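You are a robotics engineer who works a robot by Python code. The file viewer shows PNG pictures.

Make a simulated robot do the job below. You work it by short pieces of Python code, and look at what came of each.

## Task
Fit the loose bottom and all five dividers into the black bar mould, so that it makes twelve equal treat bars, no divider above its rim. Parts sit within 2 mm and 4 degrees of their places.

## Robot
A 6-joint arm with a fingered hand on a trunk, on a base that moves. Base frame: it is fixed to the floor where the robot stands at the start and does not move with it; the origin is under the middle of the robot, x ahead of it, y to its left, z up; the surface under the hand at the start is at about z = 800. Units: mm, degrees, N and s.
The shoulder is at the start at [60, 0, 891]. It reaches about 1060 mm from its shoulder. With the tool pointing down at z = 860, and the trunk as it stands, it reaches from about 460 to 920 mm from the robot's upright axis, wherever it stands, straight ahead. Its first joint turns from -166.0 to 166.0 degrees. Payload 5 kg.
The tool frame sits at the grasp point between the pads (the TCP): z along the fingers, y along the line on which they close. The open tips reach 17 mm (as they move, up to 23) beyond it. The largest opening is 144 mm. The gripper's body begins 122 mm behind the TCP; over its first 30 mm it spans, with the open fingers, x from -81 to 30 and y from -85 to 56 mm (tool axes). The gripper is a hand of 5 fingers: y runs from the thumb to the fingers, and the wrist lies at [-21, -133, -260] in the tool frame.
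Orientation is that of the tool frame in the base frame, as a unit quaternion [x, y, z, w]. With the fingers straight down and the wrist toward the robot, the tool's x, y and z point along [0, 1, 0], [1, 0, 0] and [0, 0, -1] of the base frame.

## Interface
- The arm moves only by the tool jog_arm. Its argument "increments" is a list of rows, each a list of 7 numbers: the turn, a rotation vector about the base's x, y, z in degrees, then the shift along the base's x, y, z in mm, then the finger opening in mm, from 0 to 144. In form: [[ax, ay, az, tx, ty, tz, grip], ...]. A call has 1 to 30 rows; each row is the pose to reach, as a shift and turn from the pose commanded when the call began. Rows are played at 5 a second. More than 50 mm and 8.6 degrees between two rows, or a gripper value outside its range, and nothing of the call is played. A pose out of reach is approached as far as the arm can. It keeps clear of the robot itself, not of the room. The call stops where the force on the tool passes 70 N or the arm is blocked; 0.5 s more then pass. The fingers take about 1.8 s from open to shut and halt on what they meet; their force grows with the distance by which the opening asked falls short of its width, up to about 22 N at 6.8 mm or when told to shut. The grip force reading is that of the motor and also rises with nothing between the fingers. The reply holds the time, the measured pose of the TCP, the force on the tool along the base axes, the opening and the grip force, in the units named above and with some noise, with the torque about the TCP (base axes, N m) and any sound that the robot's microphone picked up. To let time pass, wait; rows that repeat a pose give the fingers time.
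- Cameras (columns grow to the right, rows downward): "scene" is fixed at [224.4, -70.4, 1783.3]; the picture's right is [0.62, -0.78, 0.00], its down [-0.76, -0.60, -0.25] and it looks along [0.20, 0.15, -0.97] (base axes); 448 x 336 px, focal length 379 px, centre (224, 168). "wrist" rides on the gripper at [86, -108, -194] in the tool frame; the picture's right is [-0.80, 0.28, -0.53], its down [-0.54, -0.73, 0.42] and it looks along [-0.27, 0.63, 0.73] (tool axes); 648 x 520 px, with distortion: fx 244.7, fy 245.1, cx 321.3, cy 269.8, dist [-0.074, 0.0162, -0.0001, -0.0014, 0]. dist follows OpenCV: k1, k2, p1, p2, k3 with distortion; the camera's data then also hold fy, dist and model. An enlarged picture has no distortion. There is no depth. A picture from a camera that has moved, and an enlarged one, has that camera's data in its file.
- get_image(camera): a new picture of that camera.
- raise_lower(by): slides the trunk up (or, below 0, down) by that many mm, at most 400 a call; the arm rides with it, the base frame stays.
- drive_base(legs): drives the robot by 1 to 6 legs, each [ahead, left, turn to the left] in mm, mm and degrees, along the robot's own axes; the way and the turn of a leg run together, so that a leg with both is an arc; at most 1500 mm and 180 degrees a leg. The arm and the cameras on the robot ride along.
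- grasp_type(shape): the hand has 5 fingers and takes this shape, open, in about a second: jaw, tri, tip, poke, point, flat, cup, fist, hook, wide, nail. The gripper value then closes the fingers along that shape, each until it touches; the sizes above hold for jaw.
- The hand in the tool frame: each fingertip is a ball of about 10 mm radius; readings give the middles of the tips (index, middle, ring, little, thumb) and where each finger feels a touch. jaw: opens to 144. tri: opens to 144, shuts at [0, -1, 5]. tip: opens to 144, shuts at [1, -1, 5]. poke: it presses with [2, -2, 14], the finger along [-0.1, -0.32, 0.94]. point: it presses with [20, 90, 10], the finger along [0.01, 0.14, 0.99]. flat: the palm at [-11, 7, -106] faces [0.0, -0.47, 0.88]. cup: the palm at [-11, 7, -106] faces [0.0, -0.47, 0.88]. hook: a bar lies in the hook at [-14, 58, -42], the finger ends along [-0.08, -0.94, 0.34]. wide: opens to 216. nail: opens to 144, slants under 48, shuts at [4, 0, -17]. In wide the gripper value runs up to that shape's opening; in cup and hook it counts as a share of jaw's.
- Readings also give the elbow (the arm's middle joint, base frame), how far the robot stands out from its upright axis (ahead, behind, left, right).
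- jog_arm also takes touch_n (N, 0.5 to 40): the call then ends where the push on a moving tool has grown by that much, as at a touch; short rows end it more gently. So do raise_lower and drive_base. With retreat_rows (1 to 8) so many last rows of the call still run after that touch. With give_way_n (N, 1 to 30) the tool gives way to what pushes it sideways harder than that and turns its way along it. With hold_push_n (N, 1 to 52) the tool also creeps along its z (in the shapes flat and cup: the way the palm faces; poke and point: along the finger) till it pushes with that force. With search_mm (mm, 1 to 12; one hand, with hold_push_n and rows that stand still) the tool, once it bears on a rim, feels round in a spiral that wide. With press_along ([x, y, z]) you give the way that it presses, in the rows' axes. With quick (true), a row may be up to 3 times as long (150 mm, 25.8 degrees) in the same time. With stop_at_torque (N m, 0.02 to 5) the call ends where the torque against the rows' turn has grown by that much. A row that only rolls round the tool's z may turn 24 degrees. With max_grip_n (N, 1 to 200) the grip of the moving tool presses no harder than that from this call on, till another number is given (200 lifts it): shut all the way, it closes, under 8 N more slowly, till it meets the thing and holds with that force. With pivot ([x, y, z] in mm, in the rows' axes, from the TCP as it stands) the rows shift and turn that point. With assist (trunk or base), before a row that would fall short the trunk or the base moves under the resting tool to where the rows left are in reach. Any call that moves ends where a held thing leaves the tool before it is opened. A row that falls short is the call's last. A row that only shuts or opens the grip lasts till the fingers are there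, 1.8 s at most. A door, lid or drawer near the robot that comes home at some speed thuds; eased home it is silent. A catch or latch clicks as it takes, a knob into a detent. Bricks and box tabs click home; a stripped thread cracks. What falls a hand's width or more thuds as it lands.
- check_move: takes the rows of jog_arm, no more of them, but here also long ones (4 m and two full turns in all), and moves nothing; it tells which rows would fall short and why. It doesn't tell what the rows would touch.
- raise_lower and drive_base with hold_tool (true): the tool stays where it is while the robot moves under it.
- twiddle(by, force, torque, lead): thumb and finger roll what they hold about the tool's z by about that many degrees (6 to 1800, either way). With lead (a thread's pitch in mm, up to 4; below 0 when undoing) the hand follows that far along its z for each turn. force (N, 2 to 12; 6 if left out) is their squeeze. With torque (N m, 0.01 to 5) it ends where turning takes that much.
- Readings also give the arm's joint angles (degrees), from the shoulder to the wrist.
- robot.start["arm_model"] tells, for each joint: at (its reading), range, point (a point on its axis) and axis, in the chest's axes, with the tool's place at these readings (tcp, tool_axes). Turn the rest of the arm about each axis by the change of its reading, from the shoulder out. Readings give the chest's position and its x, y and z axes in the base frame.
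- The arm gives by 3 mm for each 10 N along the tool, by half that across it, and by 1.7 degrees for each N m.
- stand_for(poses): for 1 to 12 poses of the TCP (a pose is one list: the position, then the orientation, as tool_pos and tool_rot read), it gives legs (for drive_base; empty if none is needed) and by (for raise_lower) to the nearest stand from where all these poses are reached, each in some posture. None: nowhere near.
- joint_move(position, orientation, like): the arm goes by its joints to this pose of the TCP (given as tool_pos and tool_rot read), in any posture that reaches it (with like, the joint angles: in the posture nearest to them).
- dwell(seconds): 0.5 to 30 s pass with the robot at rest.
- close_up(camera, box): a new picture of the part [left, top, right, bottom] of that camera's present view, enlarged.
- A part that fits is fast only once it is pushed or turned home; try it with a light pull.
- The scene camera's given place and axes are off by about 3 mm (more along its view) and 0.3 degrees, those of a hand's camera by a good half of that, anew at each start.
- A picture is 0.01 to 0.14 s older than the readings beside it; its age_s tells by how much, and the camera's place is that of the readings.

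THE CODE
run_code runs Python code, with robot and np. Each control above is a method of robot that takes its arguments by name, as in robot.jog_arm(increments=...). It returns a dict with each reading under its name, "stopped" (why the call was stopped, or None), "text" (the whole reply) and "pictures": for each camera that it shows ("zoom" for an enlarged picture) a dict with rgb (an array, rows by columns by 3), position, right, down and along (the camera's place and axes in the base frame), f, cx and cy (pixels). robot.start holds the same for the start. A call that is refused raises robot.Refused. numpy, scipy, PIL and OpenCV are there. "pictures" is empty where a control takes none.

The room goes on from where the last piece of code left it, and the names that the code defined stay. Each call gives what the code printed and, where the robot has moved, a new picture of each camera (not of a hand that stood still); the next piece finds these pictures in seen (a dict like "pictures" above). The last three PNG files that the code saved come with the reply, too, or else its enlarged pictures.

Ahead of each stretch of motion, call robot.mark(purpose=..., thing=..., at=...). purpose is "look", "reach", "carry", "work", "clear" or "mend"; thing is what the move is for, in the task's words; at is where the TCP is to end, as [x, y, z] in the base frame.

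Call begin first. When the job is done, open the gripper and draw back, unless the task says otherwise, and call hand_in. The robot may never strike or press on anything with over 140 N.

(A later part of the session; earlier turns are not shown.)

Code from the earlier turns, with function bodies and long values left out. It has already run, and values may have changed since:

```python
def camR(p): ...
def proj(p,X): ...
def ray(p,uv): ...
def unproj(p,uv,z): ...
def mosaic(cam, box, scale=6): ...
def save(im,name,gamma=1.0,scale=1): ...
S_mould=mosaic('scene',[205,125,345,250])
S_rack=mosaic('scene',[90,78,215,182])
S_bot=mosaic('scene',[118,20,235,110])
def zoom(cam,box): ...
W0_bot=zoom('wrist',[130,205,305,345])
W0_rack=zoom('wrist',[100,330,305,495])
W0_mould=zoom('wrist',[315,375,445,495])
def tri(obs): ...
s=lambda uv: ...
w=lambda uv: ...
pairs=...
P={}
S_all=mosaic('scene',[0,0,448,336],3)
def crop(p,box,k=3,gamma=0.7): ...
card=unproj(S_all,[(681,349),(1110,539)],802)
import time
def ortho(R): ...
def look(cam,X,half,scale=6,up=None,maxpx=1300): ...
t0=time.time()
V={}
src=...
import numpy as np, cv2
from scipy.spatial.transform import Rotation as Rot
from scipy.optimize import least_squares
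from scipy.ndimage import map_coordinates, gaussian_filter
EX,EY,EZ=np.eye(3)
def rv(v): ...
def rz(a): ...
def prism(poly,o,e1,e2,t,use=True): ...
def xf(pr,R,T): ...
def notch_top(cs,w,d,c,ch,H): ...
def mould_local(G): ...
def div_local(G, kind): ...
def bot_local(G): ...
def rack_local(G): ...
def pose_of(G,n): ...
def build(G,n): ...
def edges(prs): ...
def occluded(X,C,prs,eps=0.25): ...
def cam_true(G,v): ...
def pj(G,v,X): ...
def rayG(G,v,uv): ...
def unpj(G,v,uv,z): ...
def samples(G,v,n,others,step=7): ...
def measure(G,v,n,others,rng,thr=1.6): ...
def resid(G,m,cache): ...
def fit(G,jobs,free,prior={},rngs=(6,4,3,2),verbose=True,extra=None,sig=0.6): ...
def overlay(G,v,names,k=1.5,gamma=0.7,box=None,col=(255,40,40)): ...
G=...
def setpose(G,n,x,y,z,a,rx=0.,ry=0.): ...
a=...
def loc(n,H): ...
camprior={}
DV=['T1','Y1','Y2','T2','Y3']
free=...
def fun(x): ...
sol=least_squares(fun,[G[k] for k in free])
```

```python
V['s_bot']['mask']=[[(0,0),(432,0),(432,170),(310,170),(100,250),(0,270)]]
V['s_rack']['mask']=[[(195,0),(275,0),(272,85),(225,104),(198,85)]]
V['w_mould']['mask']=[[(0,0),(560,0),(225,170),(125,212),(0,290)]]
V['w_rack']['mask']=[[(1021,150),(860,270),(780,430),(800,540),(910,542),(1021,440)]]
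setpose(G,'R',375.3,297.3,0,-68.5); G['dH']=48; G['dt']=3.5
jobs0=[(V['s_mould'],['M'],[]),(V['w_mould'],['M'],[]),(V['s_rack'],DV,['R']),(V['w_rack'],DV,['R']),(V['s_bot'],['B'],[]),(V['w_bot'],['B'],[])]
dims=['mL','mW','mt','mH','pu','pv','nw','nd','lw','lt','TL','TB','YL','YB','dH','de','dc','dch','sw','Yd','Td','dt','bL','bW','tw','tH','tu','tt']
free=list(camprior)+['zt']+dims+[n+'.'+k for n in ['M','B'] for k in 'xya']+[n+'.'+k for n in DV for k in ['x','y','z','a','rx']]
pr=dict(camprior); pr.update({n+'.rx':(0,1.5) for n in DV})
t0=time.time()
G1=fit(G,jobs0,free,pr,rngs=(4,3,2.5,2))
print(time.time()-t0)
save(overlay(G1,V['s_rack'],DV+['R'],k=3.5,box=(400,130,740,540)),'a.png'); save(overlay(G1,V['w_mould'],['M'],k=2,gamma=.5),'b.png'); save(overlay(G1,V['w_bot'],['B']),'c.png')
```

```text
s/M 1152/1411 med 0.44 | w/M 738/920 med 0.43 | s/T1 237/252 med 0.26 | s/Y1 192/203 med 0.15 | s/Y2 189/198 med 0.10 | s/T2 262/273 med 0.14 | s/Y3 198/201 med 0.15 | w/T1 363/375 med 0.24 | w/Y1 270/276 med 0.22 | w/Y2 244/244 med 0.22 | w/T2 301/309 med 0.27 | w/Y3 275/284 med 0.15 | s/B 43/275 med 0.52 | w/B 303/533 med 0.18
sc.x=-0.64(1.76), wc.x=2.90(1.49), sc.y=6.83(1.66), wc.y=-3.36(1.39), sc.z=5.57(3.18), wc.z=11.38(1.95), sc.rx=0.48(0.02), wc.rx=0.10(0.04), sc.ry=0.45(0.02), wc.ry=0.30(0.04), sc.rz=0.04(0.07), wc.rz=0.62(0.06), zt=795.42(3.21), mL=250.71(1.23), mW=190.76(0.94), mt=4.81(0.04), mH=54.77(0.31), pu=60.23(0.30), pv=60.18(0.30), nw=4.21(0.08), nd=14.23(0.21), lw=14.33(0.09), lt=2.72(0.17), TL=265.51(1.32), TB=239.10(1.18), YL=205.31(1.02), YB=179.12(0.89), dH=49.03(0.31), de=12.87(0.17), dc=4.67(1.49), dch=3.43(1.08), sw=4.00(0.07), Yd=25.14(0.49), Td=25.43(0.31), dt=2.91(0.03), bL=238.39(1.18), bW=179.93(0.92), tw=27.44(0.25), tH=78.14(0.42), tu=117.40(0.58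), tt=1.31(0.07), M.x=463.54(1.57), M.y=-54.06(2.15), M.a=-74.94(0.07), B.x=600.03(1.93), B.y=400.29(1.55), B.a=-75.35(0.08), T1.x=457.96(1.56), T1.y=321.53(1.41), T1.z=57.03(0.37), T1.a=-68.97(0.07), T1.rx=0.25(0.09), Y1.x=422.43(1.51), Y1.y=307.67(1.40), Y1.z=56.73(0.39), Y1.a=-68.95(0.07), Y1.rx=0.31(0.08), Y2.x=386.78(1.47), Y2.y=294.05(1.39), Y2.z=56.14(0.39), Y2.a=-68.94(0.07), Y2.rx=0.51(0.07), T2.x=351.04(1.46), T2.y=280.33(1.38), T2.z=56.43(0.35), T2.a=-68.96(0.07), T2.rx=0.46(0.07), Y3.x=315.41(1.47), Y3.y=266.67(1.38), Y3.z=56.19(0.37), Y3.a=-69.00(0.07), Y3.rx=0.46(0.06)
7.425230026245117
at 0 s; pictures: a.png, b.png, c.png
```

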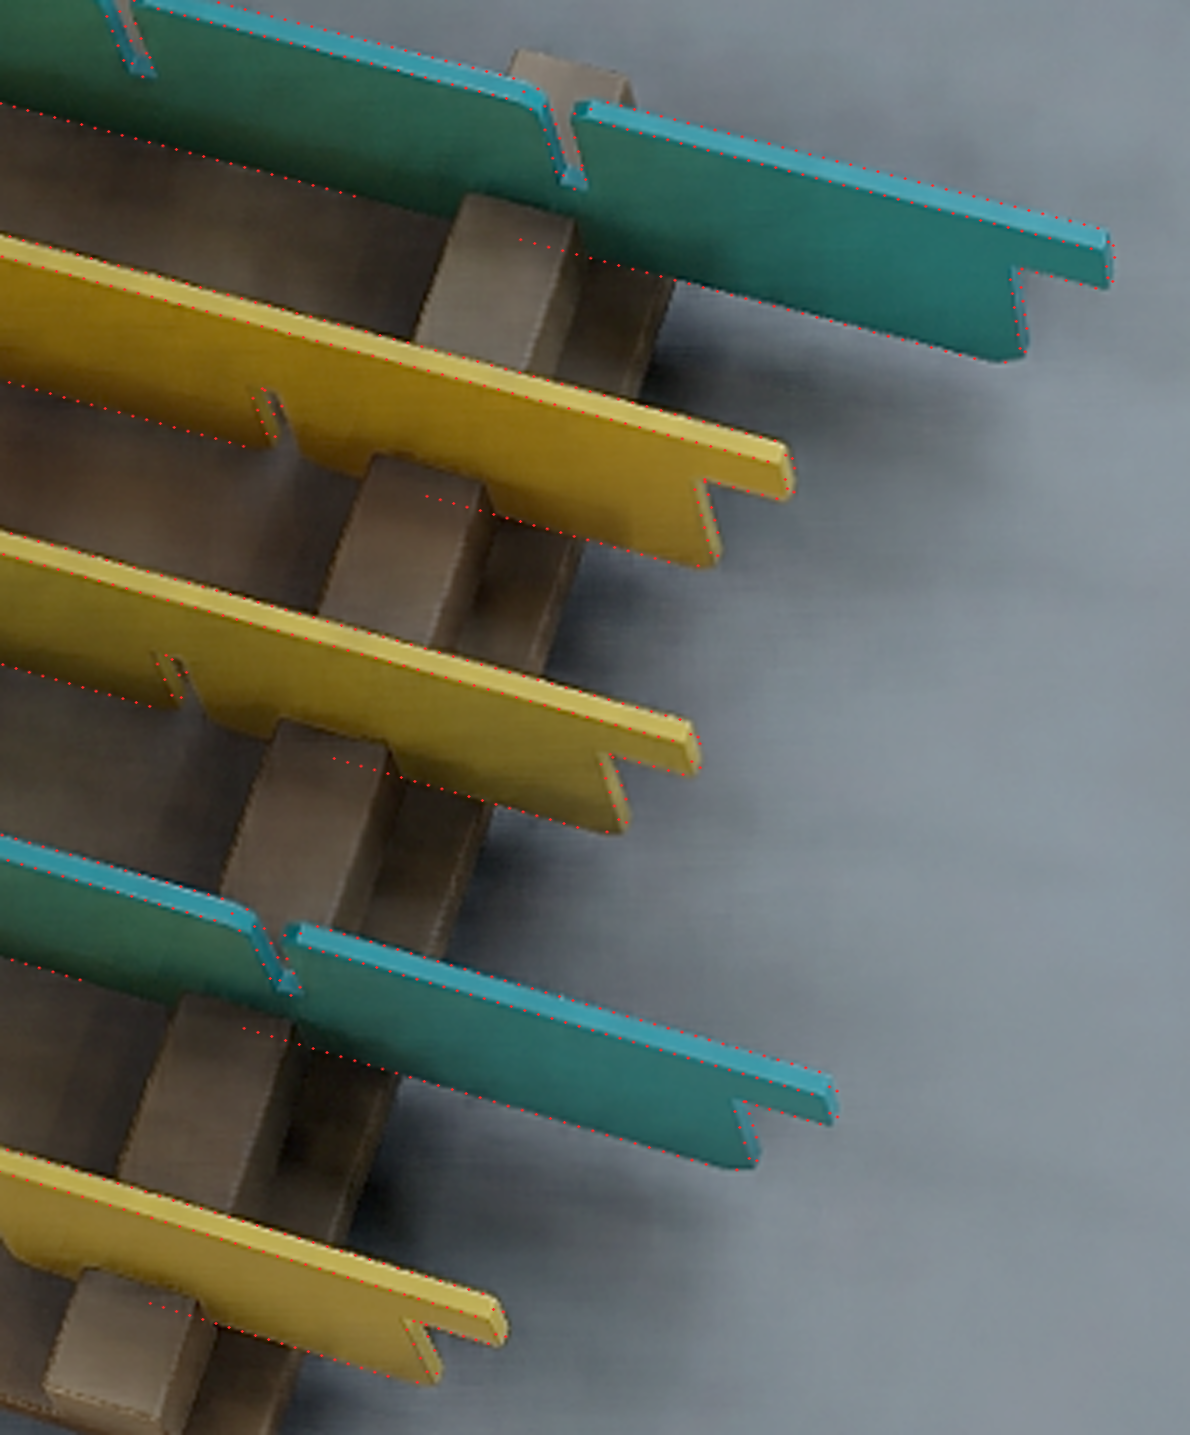

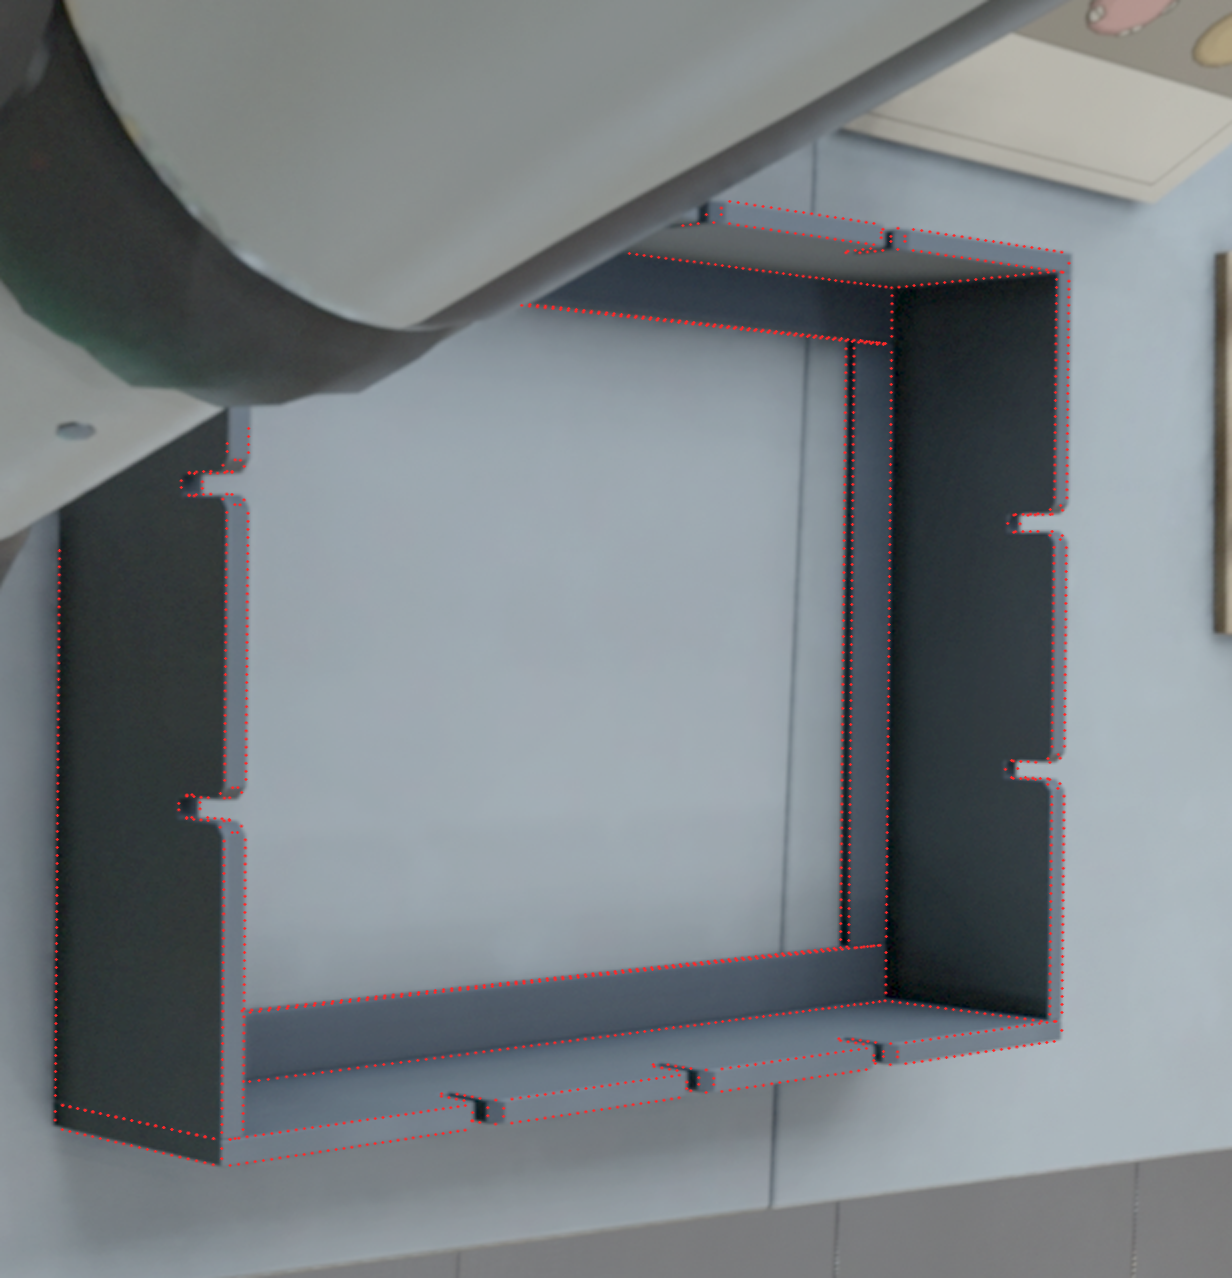

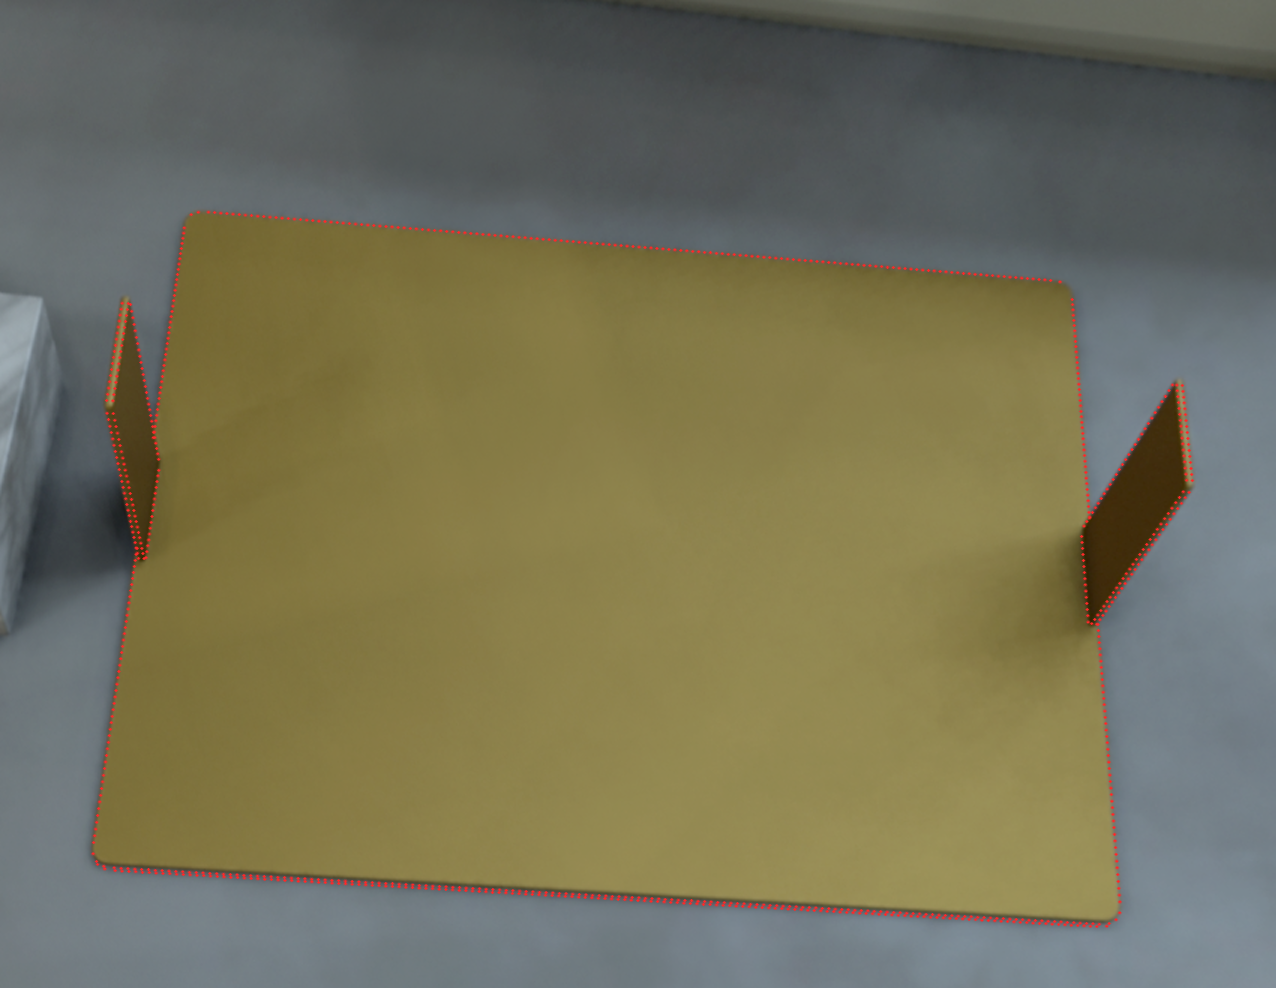

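```python
G.update({k:G1[k] for k in ['mt','nw','nd','lw','lt','dH','de','dc','dch','sw','Yd','Td','dt','tt','TB','YB']}); G['_ru']=49; G['bt']=1.5
for k in V:
    if k[0]=='w': V[k]['sep']=3.5
G2=fit(G,jobs0,[f for f in free if f not in('bW','bL')],pr,rngs=(3,2.5,2),sig=4)
# card
for z in (1000,1030,1060):
    c=unproj(S_all,[(770,41),(1325,265)],z); print(z,c,np.linalg.norm(c[0]-c[1]))
AM=robot.start['arm_model']
def fk(q,chest=(1.5,0.3,891.5)):
    R=np.eye(3);T=np.zeros(3);pts=[]
    for i in range(7):
        ax=np.array(AM['axis'][i],float);p=np.array(AM['point'][i],float)
        pts.append(R@p+T+chest)
        if np.linalg.norm(ax)<.5: continue
        Ri=rv(ax/np.linalg.norm(ax)*(q[i]-AM['at'][i])); T=T+R@(p-Ri@p); R=R@Ri
    return R@np.array(AM['tcp'])+T+chest,R@np.array(AM['tool_axes']).T,np.array(pts)
def ik(p,R,q0,dz=0):
    idx=[0,1,3,4,5,6]
    def f(x):
        q=np.zeros(7);q[idx]=x;a,b,_=fk(q,np.array([1.5,.3,891.5+dz])); return np.r_[a-p,3*np.degrees(Rot.from_matrix(b@R.T).as_rotvec())]
    s_=least_squares(f,np.array(q0,float)[idx]); q=np.zeros(7);q[idx]=s_.x; return q,np.linalg.norm(s_.fun)
def Rtool(yaw):  # fingers down, tool y along this heading
    y=np.array([np.cos(np.radians(yaw)),np.sin(np.radians(yaw)),0]);z=-EZ; return np.c_[np.cross(y,z),y,z]
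def ikpath(p0,y0,p1,y1,q,dz=0,n=10):
    for t in np.linspace(0,1,n+1)[1:]:
        q,e=ik(np.array(p0)*(1-t)+np.array(p1)*t,Rtool(y0*(1-t)+y1*t),q,dz)
    return q,e
q0=np.array(AM['at']); p0=robot.start['tool_pos']
for name,p,y in [('Bpick L',(588,405,853),-75),('Bplace L',(455,-50,856),-74.4),('Bpick R',(588,405,853),105),('Bplace R',(455,-50,856),105.6),
  ('T1',(446,325,852),21.5),('T2',(340,283,852),21.5),('Y3',(304,269,852),21.5),('Tfar',(484,-42,850),15.6),('Tnear',(426,-58,850),15.6),('Tnear up',(426,-58,930),15.6),
  ('YL L',(439,8,850),-74.4),('YR L',(471,-108,850),-74.4),('YL R',(439,8,850),105.6),('YR R',(471,-108,850),105.6)]:
    q,e=ikpath(p0,0,p,y,q0); print(name,np.round(q),round(e,2),np.round(fk(q)[2][[3,5]]).tolist())
```

```text
s/M 1154/1411 med 0.30 | w/M 721/921 med 0.29 | s/T1 242/256 med 0.17 | s/Y1 197/205 med 0.09 | s/Y2 193/200 med 0.09 | s/T2 265/274 med 0.15 | s/Y3 199/204 med 0.13 | w/T1 381/393 med 0.24 | w/Y1 267/291 med 0.14 | w/Y2 176/176 med 0.42 | w/T2 294/308 med 0.25 | w/Y3 279/284 med 0.16 | s/B 120/273 med 0.51 | w/B 281/532 med 0.21
sc.x=-2.11(2.12), wc.x=0.38(1.51), sc.y=2.47(2.02), wc.y=-0.67(1.46), sc.z=-0.32(2.72), wc.z=1.50(2.13), sc.rx=0.06(0.10), wc.rx=0.14(0.11), sc.ry=0.08(0.11), wc.ry=0.05(0.10), sc.rz=-0.35(0.14), wc.rz=0.14(0.12), zt=801.04(2.48), mL=250.38(0.84), mW=190.26(0.65), mt=4.80(0.19), mH=55.11(0.72), pu=60.12(0.29), pv=60.02(0.50), nw=4.18(0.46), nd=14.29(1.32), lw=14.18(0.35), lt=3.09(0.93), TL=264.70(1.35), TB=238.65(1.19), YL=204.83(0.98), YB=178.74(0.95), dH=49.39(1.15), de=13.05(1.05), dc=4.12(6.97), dch=2.56(4.38), sw=3.84(0.39), Yd=25.17(3.03), Td=25.29(1.73), dt=2.90(0.15), tw=27.73(2.06), tH=77.11(1.13), tu=117.16(0.39), tt=1.31(0.43), M.x=456.23(1.91), M.y=-50.08(1.90), M.a=-74.44(0.15), B.x=588.74(2.01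), B.y=404.61(1.72), B.a=-74.86(0.31), T1.x=447.53(1.74), T1.y=324.90(1.59), T1.z=57.42(1.29), T1.a=-68.50(0.16), T1.rx=0.10(0.50), Y1.x=412.22(1.73), Y1.y=310.92(1.61), Y1.z=57.18(1.56), Y1.a=-68.50(0.20), Y1.rx=0.07(0.45), Y2.x=376.77(1.73), Y2.y=296.85(1.69), Y2.z=57.33(1.96), Y2.a=-68.50(0.24), Y2.rx=0.08(0.63), T2.x=341.27(1.71), T2.y=283.05(1.57), T2.z=57.26(1.11), T2.a=-68.50(0.16), T2.rx=0.12(0.43), Y3.x=305.89(1.72), Y3.y=269.04(1.60), Y3.z=56.99(1.29), Y3.a=-68.53(0.18), Y3.rx=0.10(0.37)
1000 [[ 729.51  229.53 1000.  ]
 [ 833.17 -215.22 1000.  ]] 456.67851788667895
1030 [[ 710.16  218.05 1030.  ]
 [ 809.85 -209.68 1030.  ]] 439.1879580288972
1060 [[ 690.82  206.56 1060.  ]
 [ 786.54 -204.13 1060.  ]] 421.69739817111554
Bpick L [-48.  50.   0.  41. -84. 138.  66.] 0.0 [[259.0, 221.0, 1087.0], [533.0, 528.0, 1113.0]]
Bplace L [-12. -14.   0. 127. -64.  82.  79.] 0.0 [[16.0, -11.0, 1245.0], [399.0, 73.0, 1116.0]]
Bpick R [ -26.   35.    0.   66.   12.   88. -114.] 0.0 [[274.0, 103.0, 1157.0], [643.0, 282.0, 1113.0]]
Bplace R [  21.    8.    0.  104.   -7.  112. -168.] 0.0 [[143.0, -32.0, 1237.0], [511.0, -173.0, 1116.0]]
T1 [-44.  -9.   0. 124. -35.  38.  29.] 0.0 [[49.0, -13.0, 1247.0], [330.0, 256.0, 1112.0]]
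T2 [-53. -27.   0. 138. -41.  46.  37.] 0.0 [[-15.0, -102.0, 1224.0], [224.0, 214.0, 1112.0]]
Y3 [-58. -34.   0. 143. -44.  51.  40.] 0.0 [[-26.0, -139.0, 1208.0], [188.0, 200.0, 1112.0]]
Tfar [ 18. -19.   0. 132.  20.  45. -66.] 0.0 [[-11.0, 22.0, 1240.0], [361.0, -98.0, 1110.0]]
Tnear [ 25. -28.   0. 139.  21.  52. -74.] 0.0 [[-55.0, 54.0, 1224.0], [303.0, -114.0, 1110.0]]
Tnear up [ 25. -30.   0. 129.  11.  64. -69.] 0.0 [[-69.0, 60.0, 1217.0], [303.0, -114.0, 1190.0]]
YL L [-22. -13.   0. 128. -64.  89.  84.] 0.0 [[22.0, -17.0, 1245.0], [383.0, 131.0, 1110.0]]
YR L [ -2. -12.   0. 127. -62.  74.  75.] 0.0 [[26.0, -2.0, 1246.0], [415.0, 15.0, 1110.0]]
YL R [  15.    3.    0.  111.   -2.  105. -161.] 0.0 [[118.0, -16.0, 1243.0], [495.0, -115.0, 1110.0]]
YR R [  26.   14.    0.   98.  -12.  116. -175.] 0.0 [[172.0, -56.0, 1225.0], [527.0, -231.0, 1110.0]]
at 0 s; pictures: none, as the robot has not moved
```

```python
G=G2
wp=robot.get_image(camera='wrist')['pictures']['wrist']
wl=unproj(wp,[(0,108),(150,178),(315,262)],801); print('wall',wl)
dw=wl[2]-wl[0]; nw_=np.array([dw[1],-dw[0],0]); nw_/=np.linalg.norm(nw_)
d=ray(wp,[(196,35)])[0]; t=((wl[0]-wp['position'])@nw_)/(d@nw_); X=wp['position']+d*t; print('shelf back corner',X)
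print('shelf front',unproj(wp,[(140,69),(30,5)],X[2]))
print('marble',unproj(wp,[(134,266)],801),unproj(wp,[(132,257),(154,230)],835))
STATE={}
def cur(r):
    STATE['r']=r; return np.array(r['tool_pos'],float),Rot.from_quat(r['tool_rot']).as_matrix()
CMD=dict(p=np.array([449.0,297.0,1097.0]),R=Rtool(0),g=144.)
def rows_to(way,p0=None,R0=None):
    p0=CMD['p'] if p0 is None else p0; R0=CMD['R'] if R0 is None else R0
    return [[float(x) for x in np.r_[np.degrees(Rot.from_matrix(R@R0.T).as_rotvec()),np.array(p)-p0,g]] for p,R,g in way]
def slerp(Ra,Rb,t): return Rot.from_rotvec(Rot.from_matrix(Rb@Ra.T).as_rotvec()*t).as_matrix()@Ra
def ease(t): return t*t*(3-2*t)
def bez(ps,t):
    ps=[np.array(p,float) for p in ps]
    while len(ps)>1: ps=[a*(1-t)+b*t for a,b in zip(ps[:-1],ps[1:])]
    return ps[0]
def path(ps,R1,g1,n,R0=None,g0=None,rot=(0,1),gw=(0,1),es=0.7):
    R0=CMD['R'] if R0 is None else R0; g0=CMD['g'] if g0 is None else g0; out=[]
    for i in range(1,n+1):
        t=i/n; te=es*ease(t)+(1-es)*t
        tr=np.clip((t-rot[0])/(rot[1]-rot[0]),0,1); tr=0.5*ease(tr)+0.5*tr; tg=np.clip((t-gw[0])/(gw[1]-gw[0]),0,1)
        out.append((bez(ps,te),slerp(R0,R1,tr),g0+(g1-g0)*tg))
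    return out
way=path([CMD['p'],(588,405,1020),(588,405,925)],Rtool(-72.5),144,14,rot=(0,.9))
rows=rows_to(way); print(np.array(rows))
print(robot.check_move(increments=rows)['text'])
```

```text
wall [[647.97 900.58 801.  ]
 [702.2  652.2  801.  ]
 [772.21 228.9  801.  ]]
shelf back corner [ 703.72  599.17 1116.39]
shelf front [[ 574.24  571.4  1116.39]
 [ 552.21  645.73 1116.39]]
marble [[517.56 542.45 801.  ]] [[517.06 544.13 835.  ]
 [582.56 552.48 835.  ]]
[[   0.      0.     -3.53    8.65    6.72   -4.89  144.  ]
 [   0.      0.     -8.2    21.77   16.91  -12.69  144.  ]
 [   0.      0.    -13.82   37.85   29.41  -23.02  144.  ]
 [   0.      0.    -20.15   55.4    43.05  -35.48  144.  ]
 [   0.      0.    -26.98   73.06   56.76  -49.67  144.  ]
 [   0.      0.    -34.09   89.64   69.65  -65.17  144.  ]
 [   0.      0.    -41.27  104.25   81.    -81.5   144.  ]
 [   0.      0.    -48.3   116.3    90.37  -98.16  144.  ]
 [   0.      0.    -54.96  125.54   97.54 -114.61  144.  ]
 [   0.      0.    -61.03  132.    102.56 -130.25  144.  ]
 [   0.      0.    -66.29  136.    105.67 -144.47  144.  ]
 [   0.      0.    -70.54  138.07  107.28 -156.61  144.  ]
 [   0.      0.    -72.5   138.86  107.89 -166.01  144.  ]
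 [   0.      0.    -72.5   139.    108.   -172.    144.  ]]
every row is in reach
fingertips at the last pose, as now bent (base frame): [[621.0, 330.0, 920.0], [597.0, 322.0, 919.0], [576.0, 314.0, 925.0], [554.0, 310.0, 951.0], [563.0, 484.0, 922.0]]
at 0 s; pictures: scene, wrist
```

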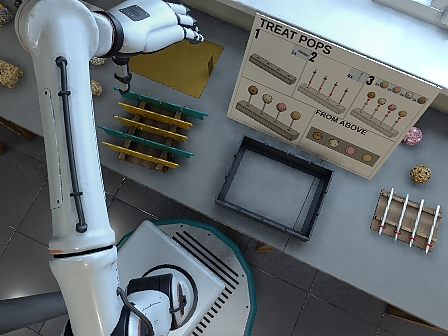

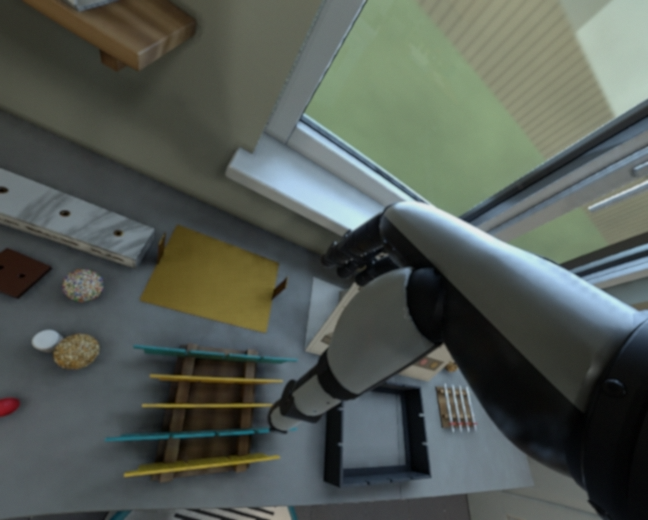

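```python
Z1=zoom('wrist',[0,0,250,200]); Z2=zoom('wrist',[0,80,345,300]); Z3=zoom('scene',[170,0,290,90])
save(Z1,'a.png',0.6,2); save(Z2,'b.png',0.6,2); save(Z3,'c.png',0.6,2)
```

```text
at 0 s; pictures: a.png, b.png, c.png
```

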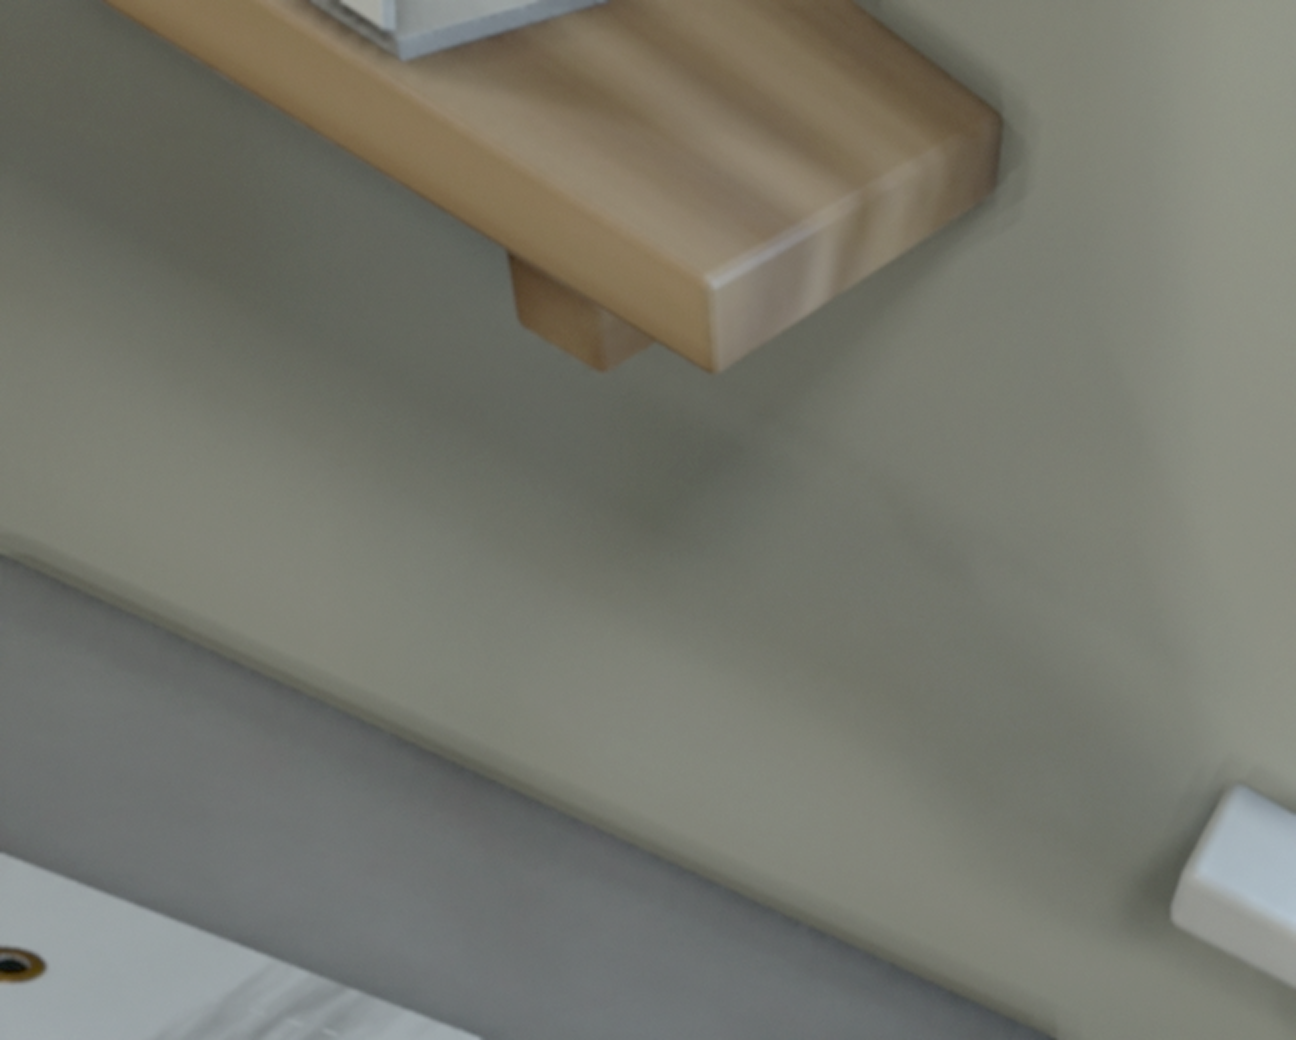

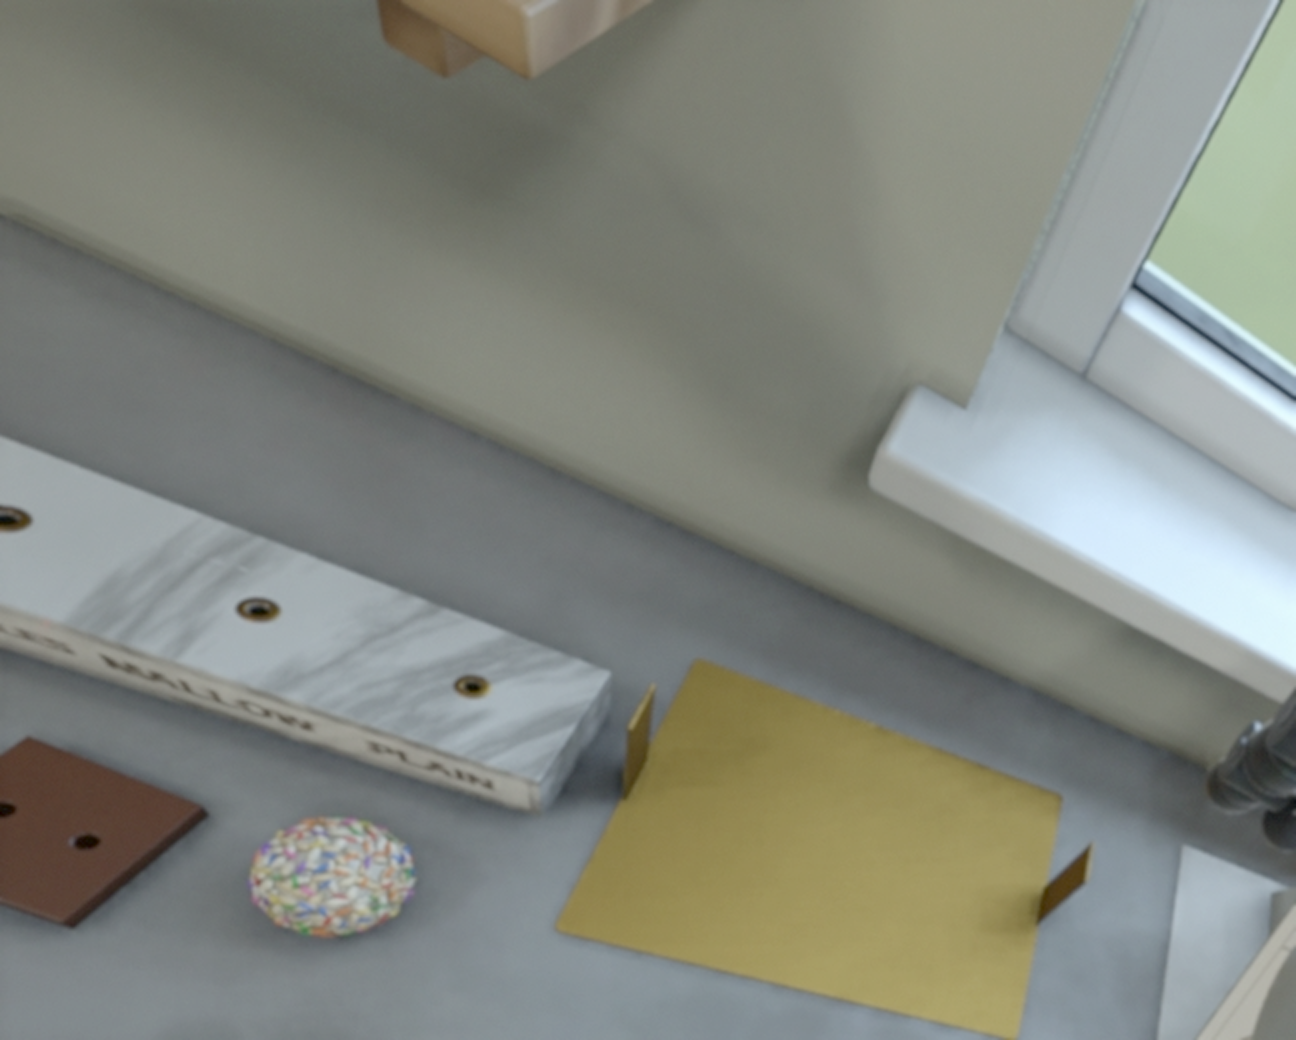

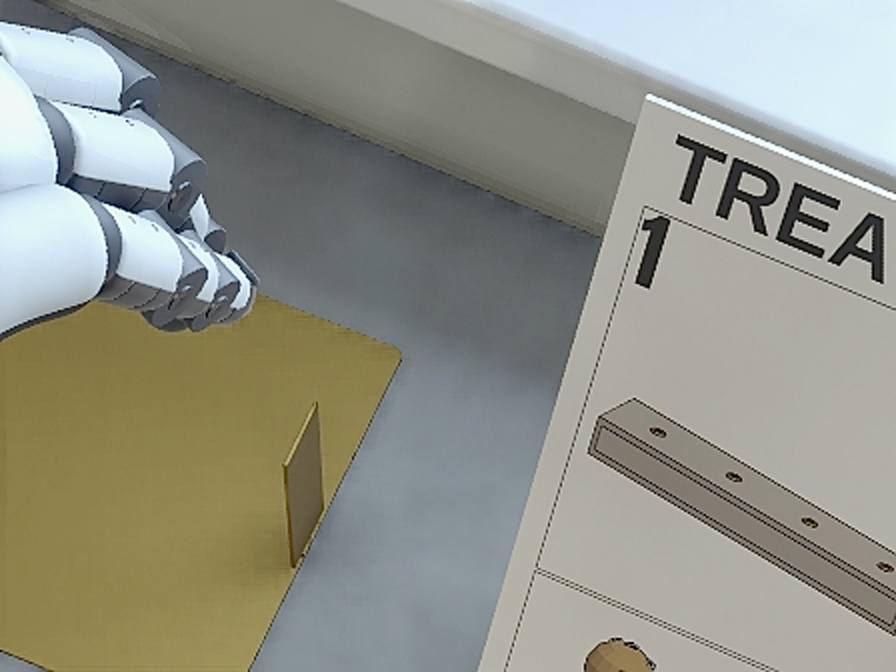

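```python
wl=np.vstack([unproj(Z2,w([(0,215),(1210,780)]),801),unproj(Z3,w([(230,85),(597,238)]),801)]); print(wl)
dw=wl[1]-wl[0]; nw_=np.array([-dw[1],dw[0],0]); nw_/=np.linalg.norm(nw_); print(nw_)
def onwall(p,uv,off=5):
    d=ray(p,uv)[0]; t=((wl[0]-p['position'])@nw_+off)/(d@nw_); return p['position']+d*t
sb=onwall(Z1,w((995,195))); st=onwall(Z1,w((1002,118))); print('shelf back',sb,st)
print('shelf front low',unproj(Z1,w([(715,373),(110,0)]),sb[2]),'top',unproj(Z1,w((712,280)),st[2]))
si=onwall(Z2,w((918,387))); print('sill',si,unproj(Z2,w([(880,452),(1296,675)]),si[2]))
```

```text
[[645.32 898.69 801.  ]
 [796.68 215.67 801.  ]
 [760.47 442.11 801.  ]
 [796.2  284.19 801.  ]]
[0.98 0.22 0.  ]
shelf back [ 714.85  608.05 1109.2 ] [ 714.78  608.35 1125.93]
shelf front low [[ 579.74  577.5  1109.2 ]
 [ 559.7   664.26 1109.2 ]] top [[ 580.13  577.51 1125.93]]
sill [737.2  507.19 983.46] [[679.95 495.51 983.46]
 [738.07 252.47 983.46]]
at 0 s; pictures: none, as the robot has not moved
```

```python
robot.mark(purpose='reach',thing='loose bottom',at=[588,405,853])
r=robot.grasp_type(shape='wide'); print(r['text'])
a=look('wrist',np.array(r['tool_pos'])+Rtool(0)@np.array(r['fingertips'][4]),45)
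b=look('wrist',np.array(r['tool_pos'])+Rtool(0)@np.array(r['fingertips'][0]),70)
c=look('scene',np.array(r['tool_pos'])+[0,0,30],(170,130))
save(a,'a.png',.6);save(b,'b.png',.6);save(c,'c.png',.7)
```

```text
clock: 0.9
tool_pos: [449.2, 297.0, 1097.2]
tool_rot: [0.708, 0.707, -0.001, 0.001]
ft_force: [-0.2, -0.3, -0.2]
torque: [0.0, -0.05, 0.01]
finger_gap: 214.2
gripper_force: 0.1
shape: wide
fingertips: [[9.0, 115.8, -22.0], [-15.7, 117.0, -22.4], [-38.0, 117.7, -27.7], [-64.2, 108.8, -53.1], [0.2, -118.8, -21.0]]
joint angles: [-47.1, -9.7, 0.0, 89.4, -53.5, 89.2, 22.0]
elbow: [47.4, -15.4, 1245.9]
trunk travel left (down, up): [-300.0, 290.0]
robot x, y, heading: [1.9, 2.3, 0.4]
stands out: [588.0, 319.0, 403.0, 319.0]
chest position: [1.5, 0.3, 891.5]
chest axes: [[1.0, 0.0, -0.0003], [0.0, 1.0, -0.001], [0.0003, 0.001, 1.0]]
at 1 s; pictures: scene, wrist, a.png, b.png, c.png
```

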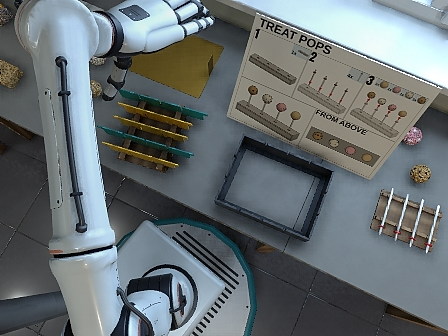

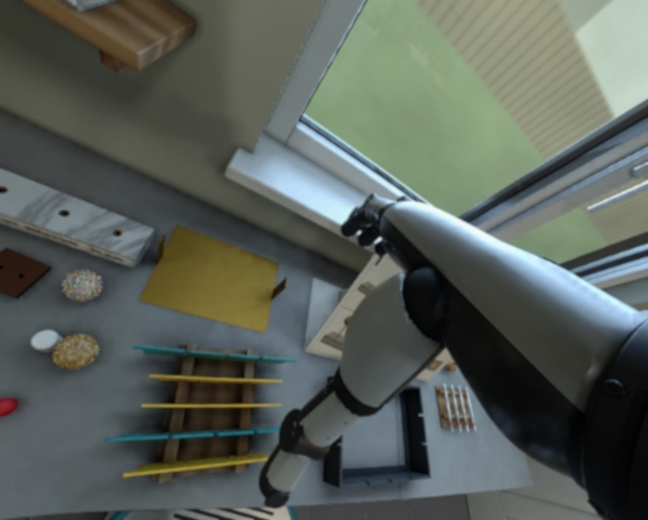

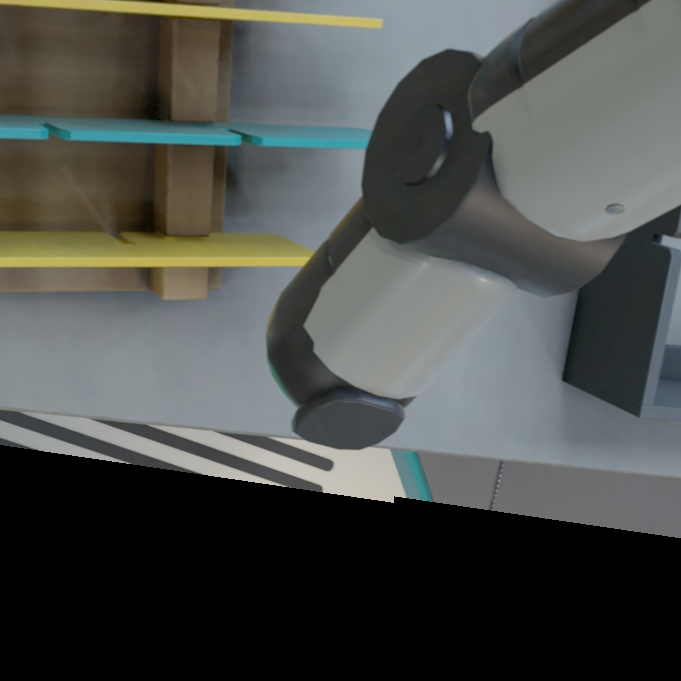

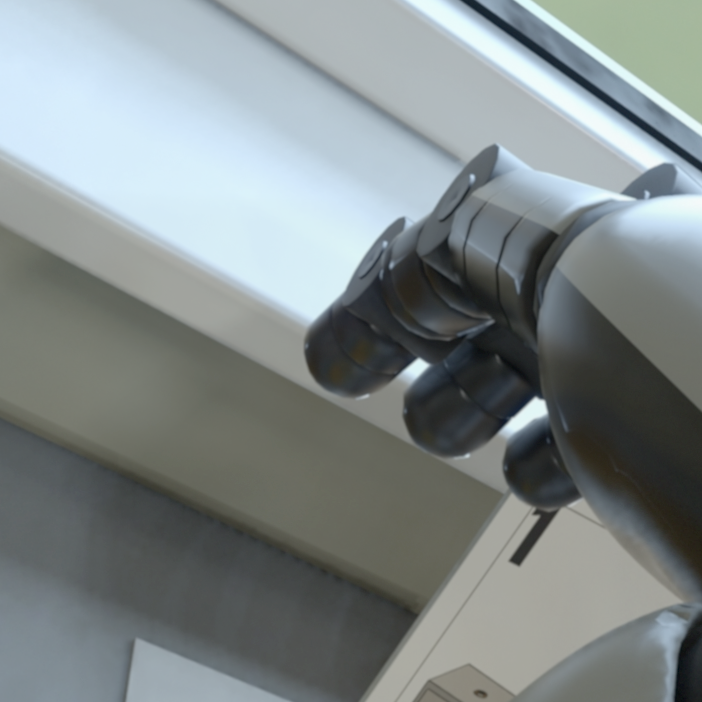

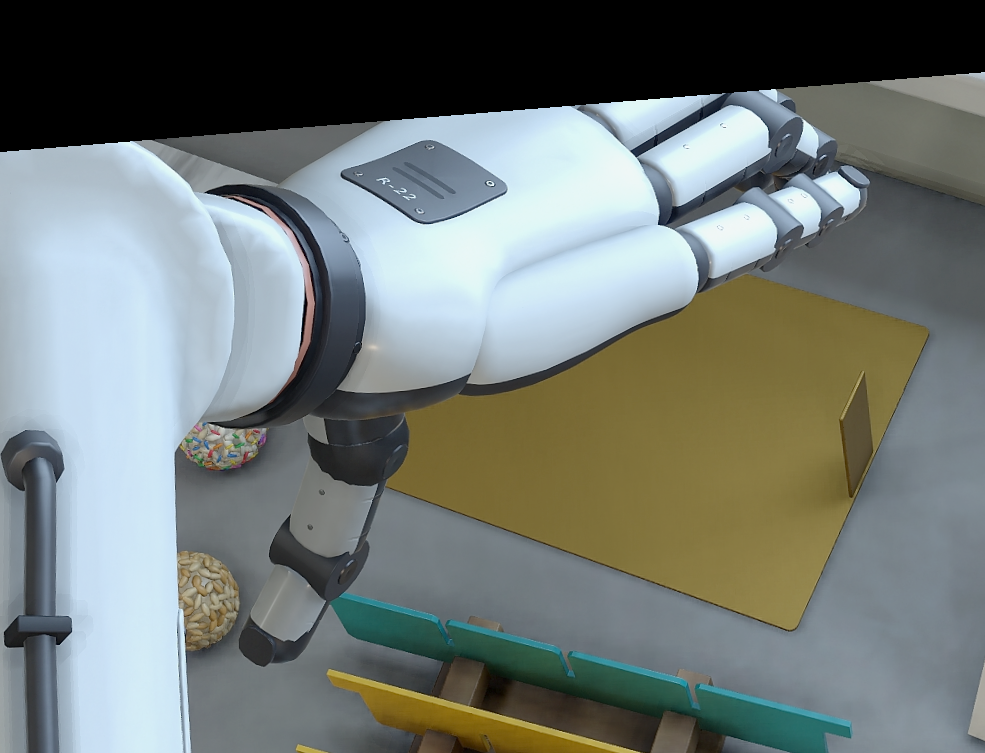

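```python
def uvec(a): return np.array([np.cos(np.radians(a)),np.sin(np.radians(a)),0])
def spread_pose(th,ix,mid,a,tilt):
    th=np.array(th,float);ix=np.array(ix,float); d=ix-th; d/=np.linalg.norm(d)
    ax=np.cross(d,EY); Ra=Rot.from_rotvec(ax/np.linalg.norm(ax)*np.arccos(d[1])).as_matrix()
    R=rv(uvec(a)*tilt)@Rtool(a)@Ra
    return np.array(mid)-R@((th+ix)/2),R
LOG=[]
def go(way,show=True,**kw):
    rows=rows_to(way); r=robot.jog_arm(increments=rows,**kw)
    p,R=cur(r)
    if r['stopped'] is None and 'hold_push_n' not in kw and 'give_way_n' not in kw: CMD.update(p=np.array(way[-1][0],float),R=way[-1][1],g=way[-1][2])
    else: CMD.update(p=p,R=R,g=way[-1][2])
    LOG.append(r)
    if show:
        print(r['text']); print('stopped:',r['stopped'],'| pos err',p-way[-1][0],'rot err',np.degrees(Rot.from_matrix(R@way[-1][1].T).as_rotvec()))
    return r
CMD['g']=216.
pB,RB=spread_pose([0.2,-107,-12],[9,105,-13],[G['B.x'],G['B.y'],G['zt']+68],G['B.a'],10)
print(pB,RB)
ph=pB+[0,0,42]
way=path([CMD['p'],ph+[-25,-15,90],ph],RB,174,14,rot=(0,.95),gw=(0,.6))
q=q0
for p,R,g in way:
    q,e=ik(p,R,q); pts=fk(q)[2]; camp=p+R@[86,-108,-194]
    print(np.round(p),np.round(q),'wrist',np.round(pts[5]),'cam',np.round(camp),'d shelf',round(np.linalg.norm(pts[5][:2]-[580,577])),round(np.linalg.norm(camp[:2]-[595,580])))
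print(robot.check_move(increments=rows_to(way))['text'])
```

```text
[586.62 403.26 855.92] [[ 0.96  0.22  0.17]
 [ 0.22 -0.97  0.05]
 [ 0.17 -0.01 -0.98]]
[ 456.  303. 1090.] [-48.  -8.   0.  89. -56.  90.  27.] wrist [ 320.  288. 1350.] cam [ 353.  394. 1284.] d shelf 389 306
[ 467.  311. 1079.] [-49.  -6.   0.  88. -58.  91.  32.] wrist [ 329.  305. 1338.] cam [ 370.  409. 1274.] d shelf 370 283
[ 480.  322. 1065.] [-50.  -2.   0.  87. -61.  92.  39.] wrist [ 340.  327. 1323.] cam [ 391.  426. 1260.] d shelf 347 255
[ 495.  334. 1049.] [-50.   2.   0.  85. -64.  94.  46.] wrist [ 354.  351. 1305.] cam [ 416.  445. 1244.] d shelf 320 224
[ 511.  346. 1031.] [-51.   6.   0.  83. -66.  96.  52.] wrist [ 370.  376. 1286.] cam [ 443.  463. 1227.] d shelf 291 191
[ 526.  358. 1012.] [-51.  11.   0.  79. -69. 100.  58.] wrist [ 387.  402. 1266.] cam [ 471.  480. 1209.] d shelf 261 159
[540. 369. 993.] [-51.  16.   0.  76. -71. 103.  64.] wrist [ 404.  426. 1246.] cam [ 499.  494. 1191.] d shelf 231 129
[552. 379. 974.] [-51.  21.   0.  71. -73. 108.  69.] wrist [ 422.  449. 1227.] cam [ 525.  505. 1174.] d shelf 203 103
[563. 387. 956.] [-51.  26.   0.  67. -75. 112.  73.] wrist [ 439.  468. 1209.] cam [ 549.  512. 1157.] d shelf 178 82
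[571. 393. 939.] [-51.  31.   0.  63. -76. 116.  76.] wrist [ 455.  485. 1193.] cam [ 569.  517. 1143.] d shelf 155 68
[577. 397. 925.] [-51.  34.   0.  59. -78. 121.  78.] wrist [ 469.  497. 1178.] cam [ 586.  519. 1129.] d shelf 136 62
[582. 400. 913.] [-50.  38.   0.  55. -79. 124.  80.] wrist [ 481.  507. 1167.] cam [ 600.  518. 1119.] d shelf 121 62
[585. 402. 904.] [-50.  40.   0.  52. -80. 127.  81.] wrist [ 490.  514. 1158.] cam [ 610.  517. 1111.] d shelf 110 64
[587. 403. 898.] [-50.  41.   0.  52. -80. 128.  82.] wrist [ 493.  516. 1152.] cam [ 613.  518. 1105.] d shelf 106 65
every row is in reach
fingertips at the last pose, as now bent (base frame): [[617.0, 292.0, 920.0], [593.0, 284.0, 917.0], [571.0, 278.0, 918.0], [540.0, 280.0, 938.0], [557.0, 518.0, 920.0]]
at 1 s; pictures: scene, wrist
```

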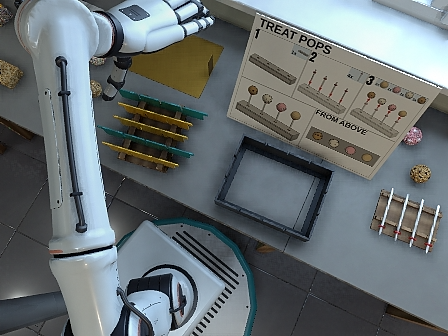

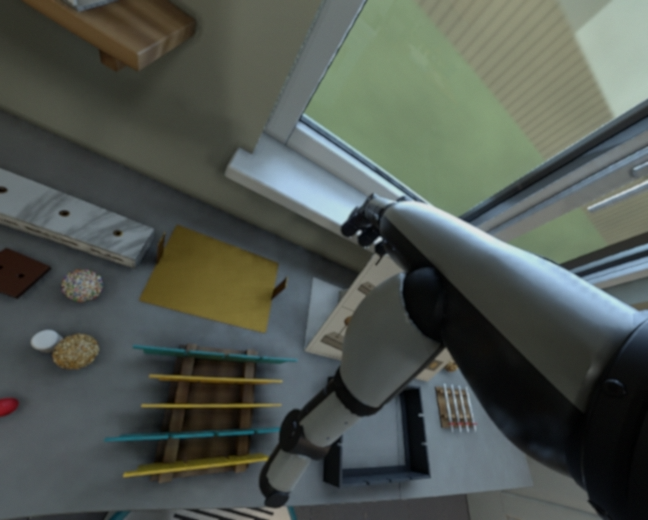

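```python
r=go(way)
POSE=1
def addpose(G,i):
    for k in ['x','y','z','rx','ry','rz']: G['p%d.%s'%(i,k)]=0.
def vlook(name,cam,X,half,**kw):
    v=look(cam,X,half,**kw); v['pose']=POSE
    if cam=='wrist': v['sep']=3.5
    V[name]=v; return v
vlook('w1_bot','wrist',[589,390,820],(130,130),up=[0,-1,0.3])
vlook('w1_rack','wrist',[380,290,840],(130,130),up=[0,0,1])
vlook('w1_mould','wrist',[455,-50,830],(140,100),up=[0,0,1])
save(overlay(G,V['w1_bot'],['B'],k=1),'a.png'); save(overlay(G,V['w1_rack'],DV+['R'],k=1),'b.png'); save(overlay(G,V['w1_mould'],['M'],k=1.5),'c.png')
```

```text
clock: 4.8
tool_pos: [585.4, 401.9, 898.6]
tool_rot: [0.99, 0.113, 0.086, -0.015]
ft_force: [-0.6, -0.5, 0.0]
torque: [-0.02, -0.03, 0.01]
finger_gap: 173.4
gripper_force: 0.1
shape: wide
fingertips: [[9.2, 96.9, -5.1], [-15.9, 97.0, -3.3], [-38.5, 98.0, -8.8], [-60.9, 94.6, -36.5], [0.6, -97.2, -5.2]]
joint angles: [-50.0, 40.3, 0.0, 52.6, -80.1, 127.3, 82.3]
elbow: [223.2, 198.6, 1136.8]
joints allow a turn about the tool's z of: [20.0, -100.0]
trunk travel left (down, up): [-300.0, 290.0]
robot x, y, heading: [1.9, 2.3, 0.4]
stands out: [628.0, 319.0, 574.0, 319.0]
chest position: [0.3, 1.2, 890.9]
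chest axes: [[1.0, 0.0, -0.0009], [0.0, 1.0, -0.0018], [0.0009, 0.0018, 1.0]]
stopped: None | pos err [-1.22 -1.36  0.68] rot err [-0.09 -0.03  0.23]
at 5 s; pictures: scene, wrist, a.png, b.png, c.png
```

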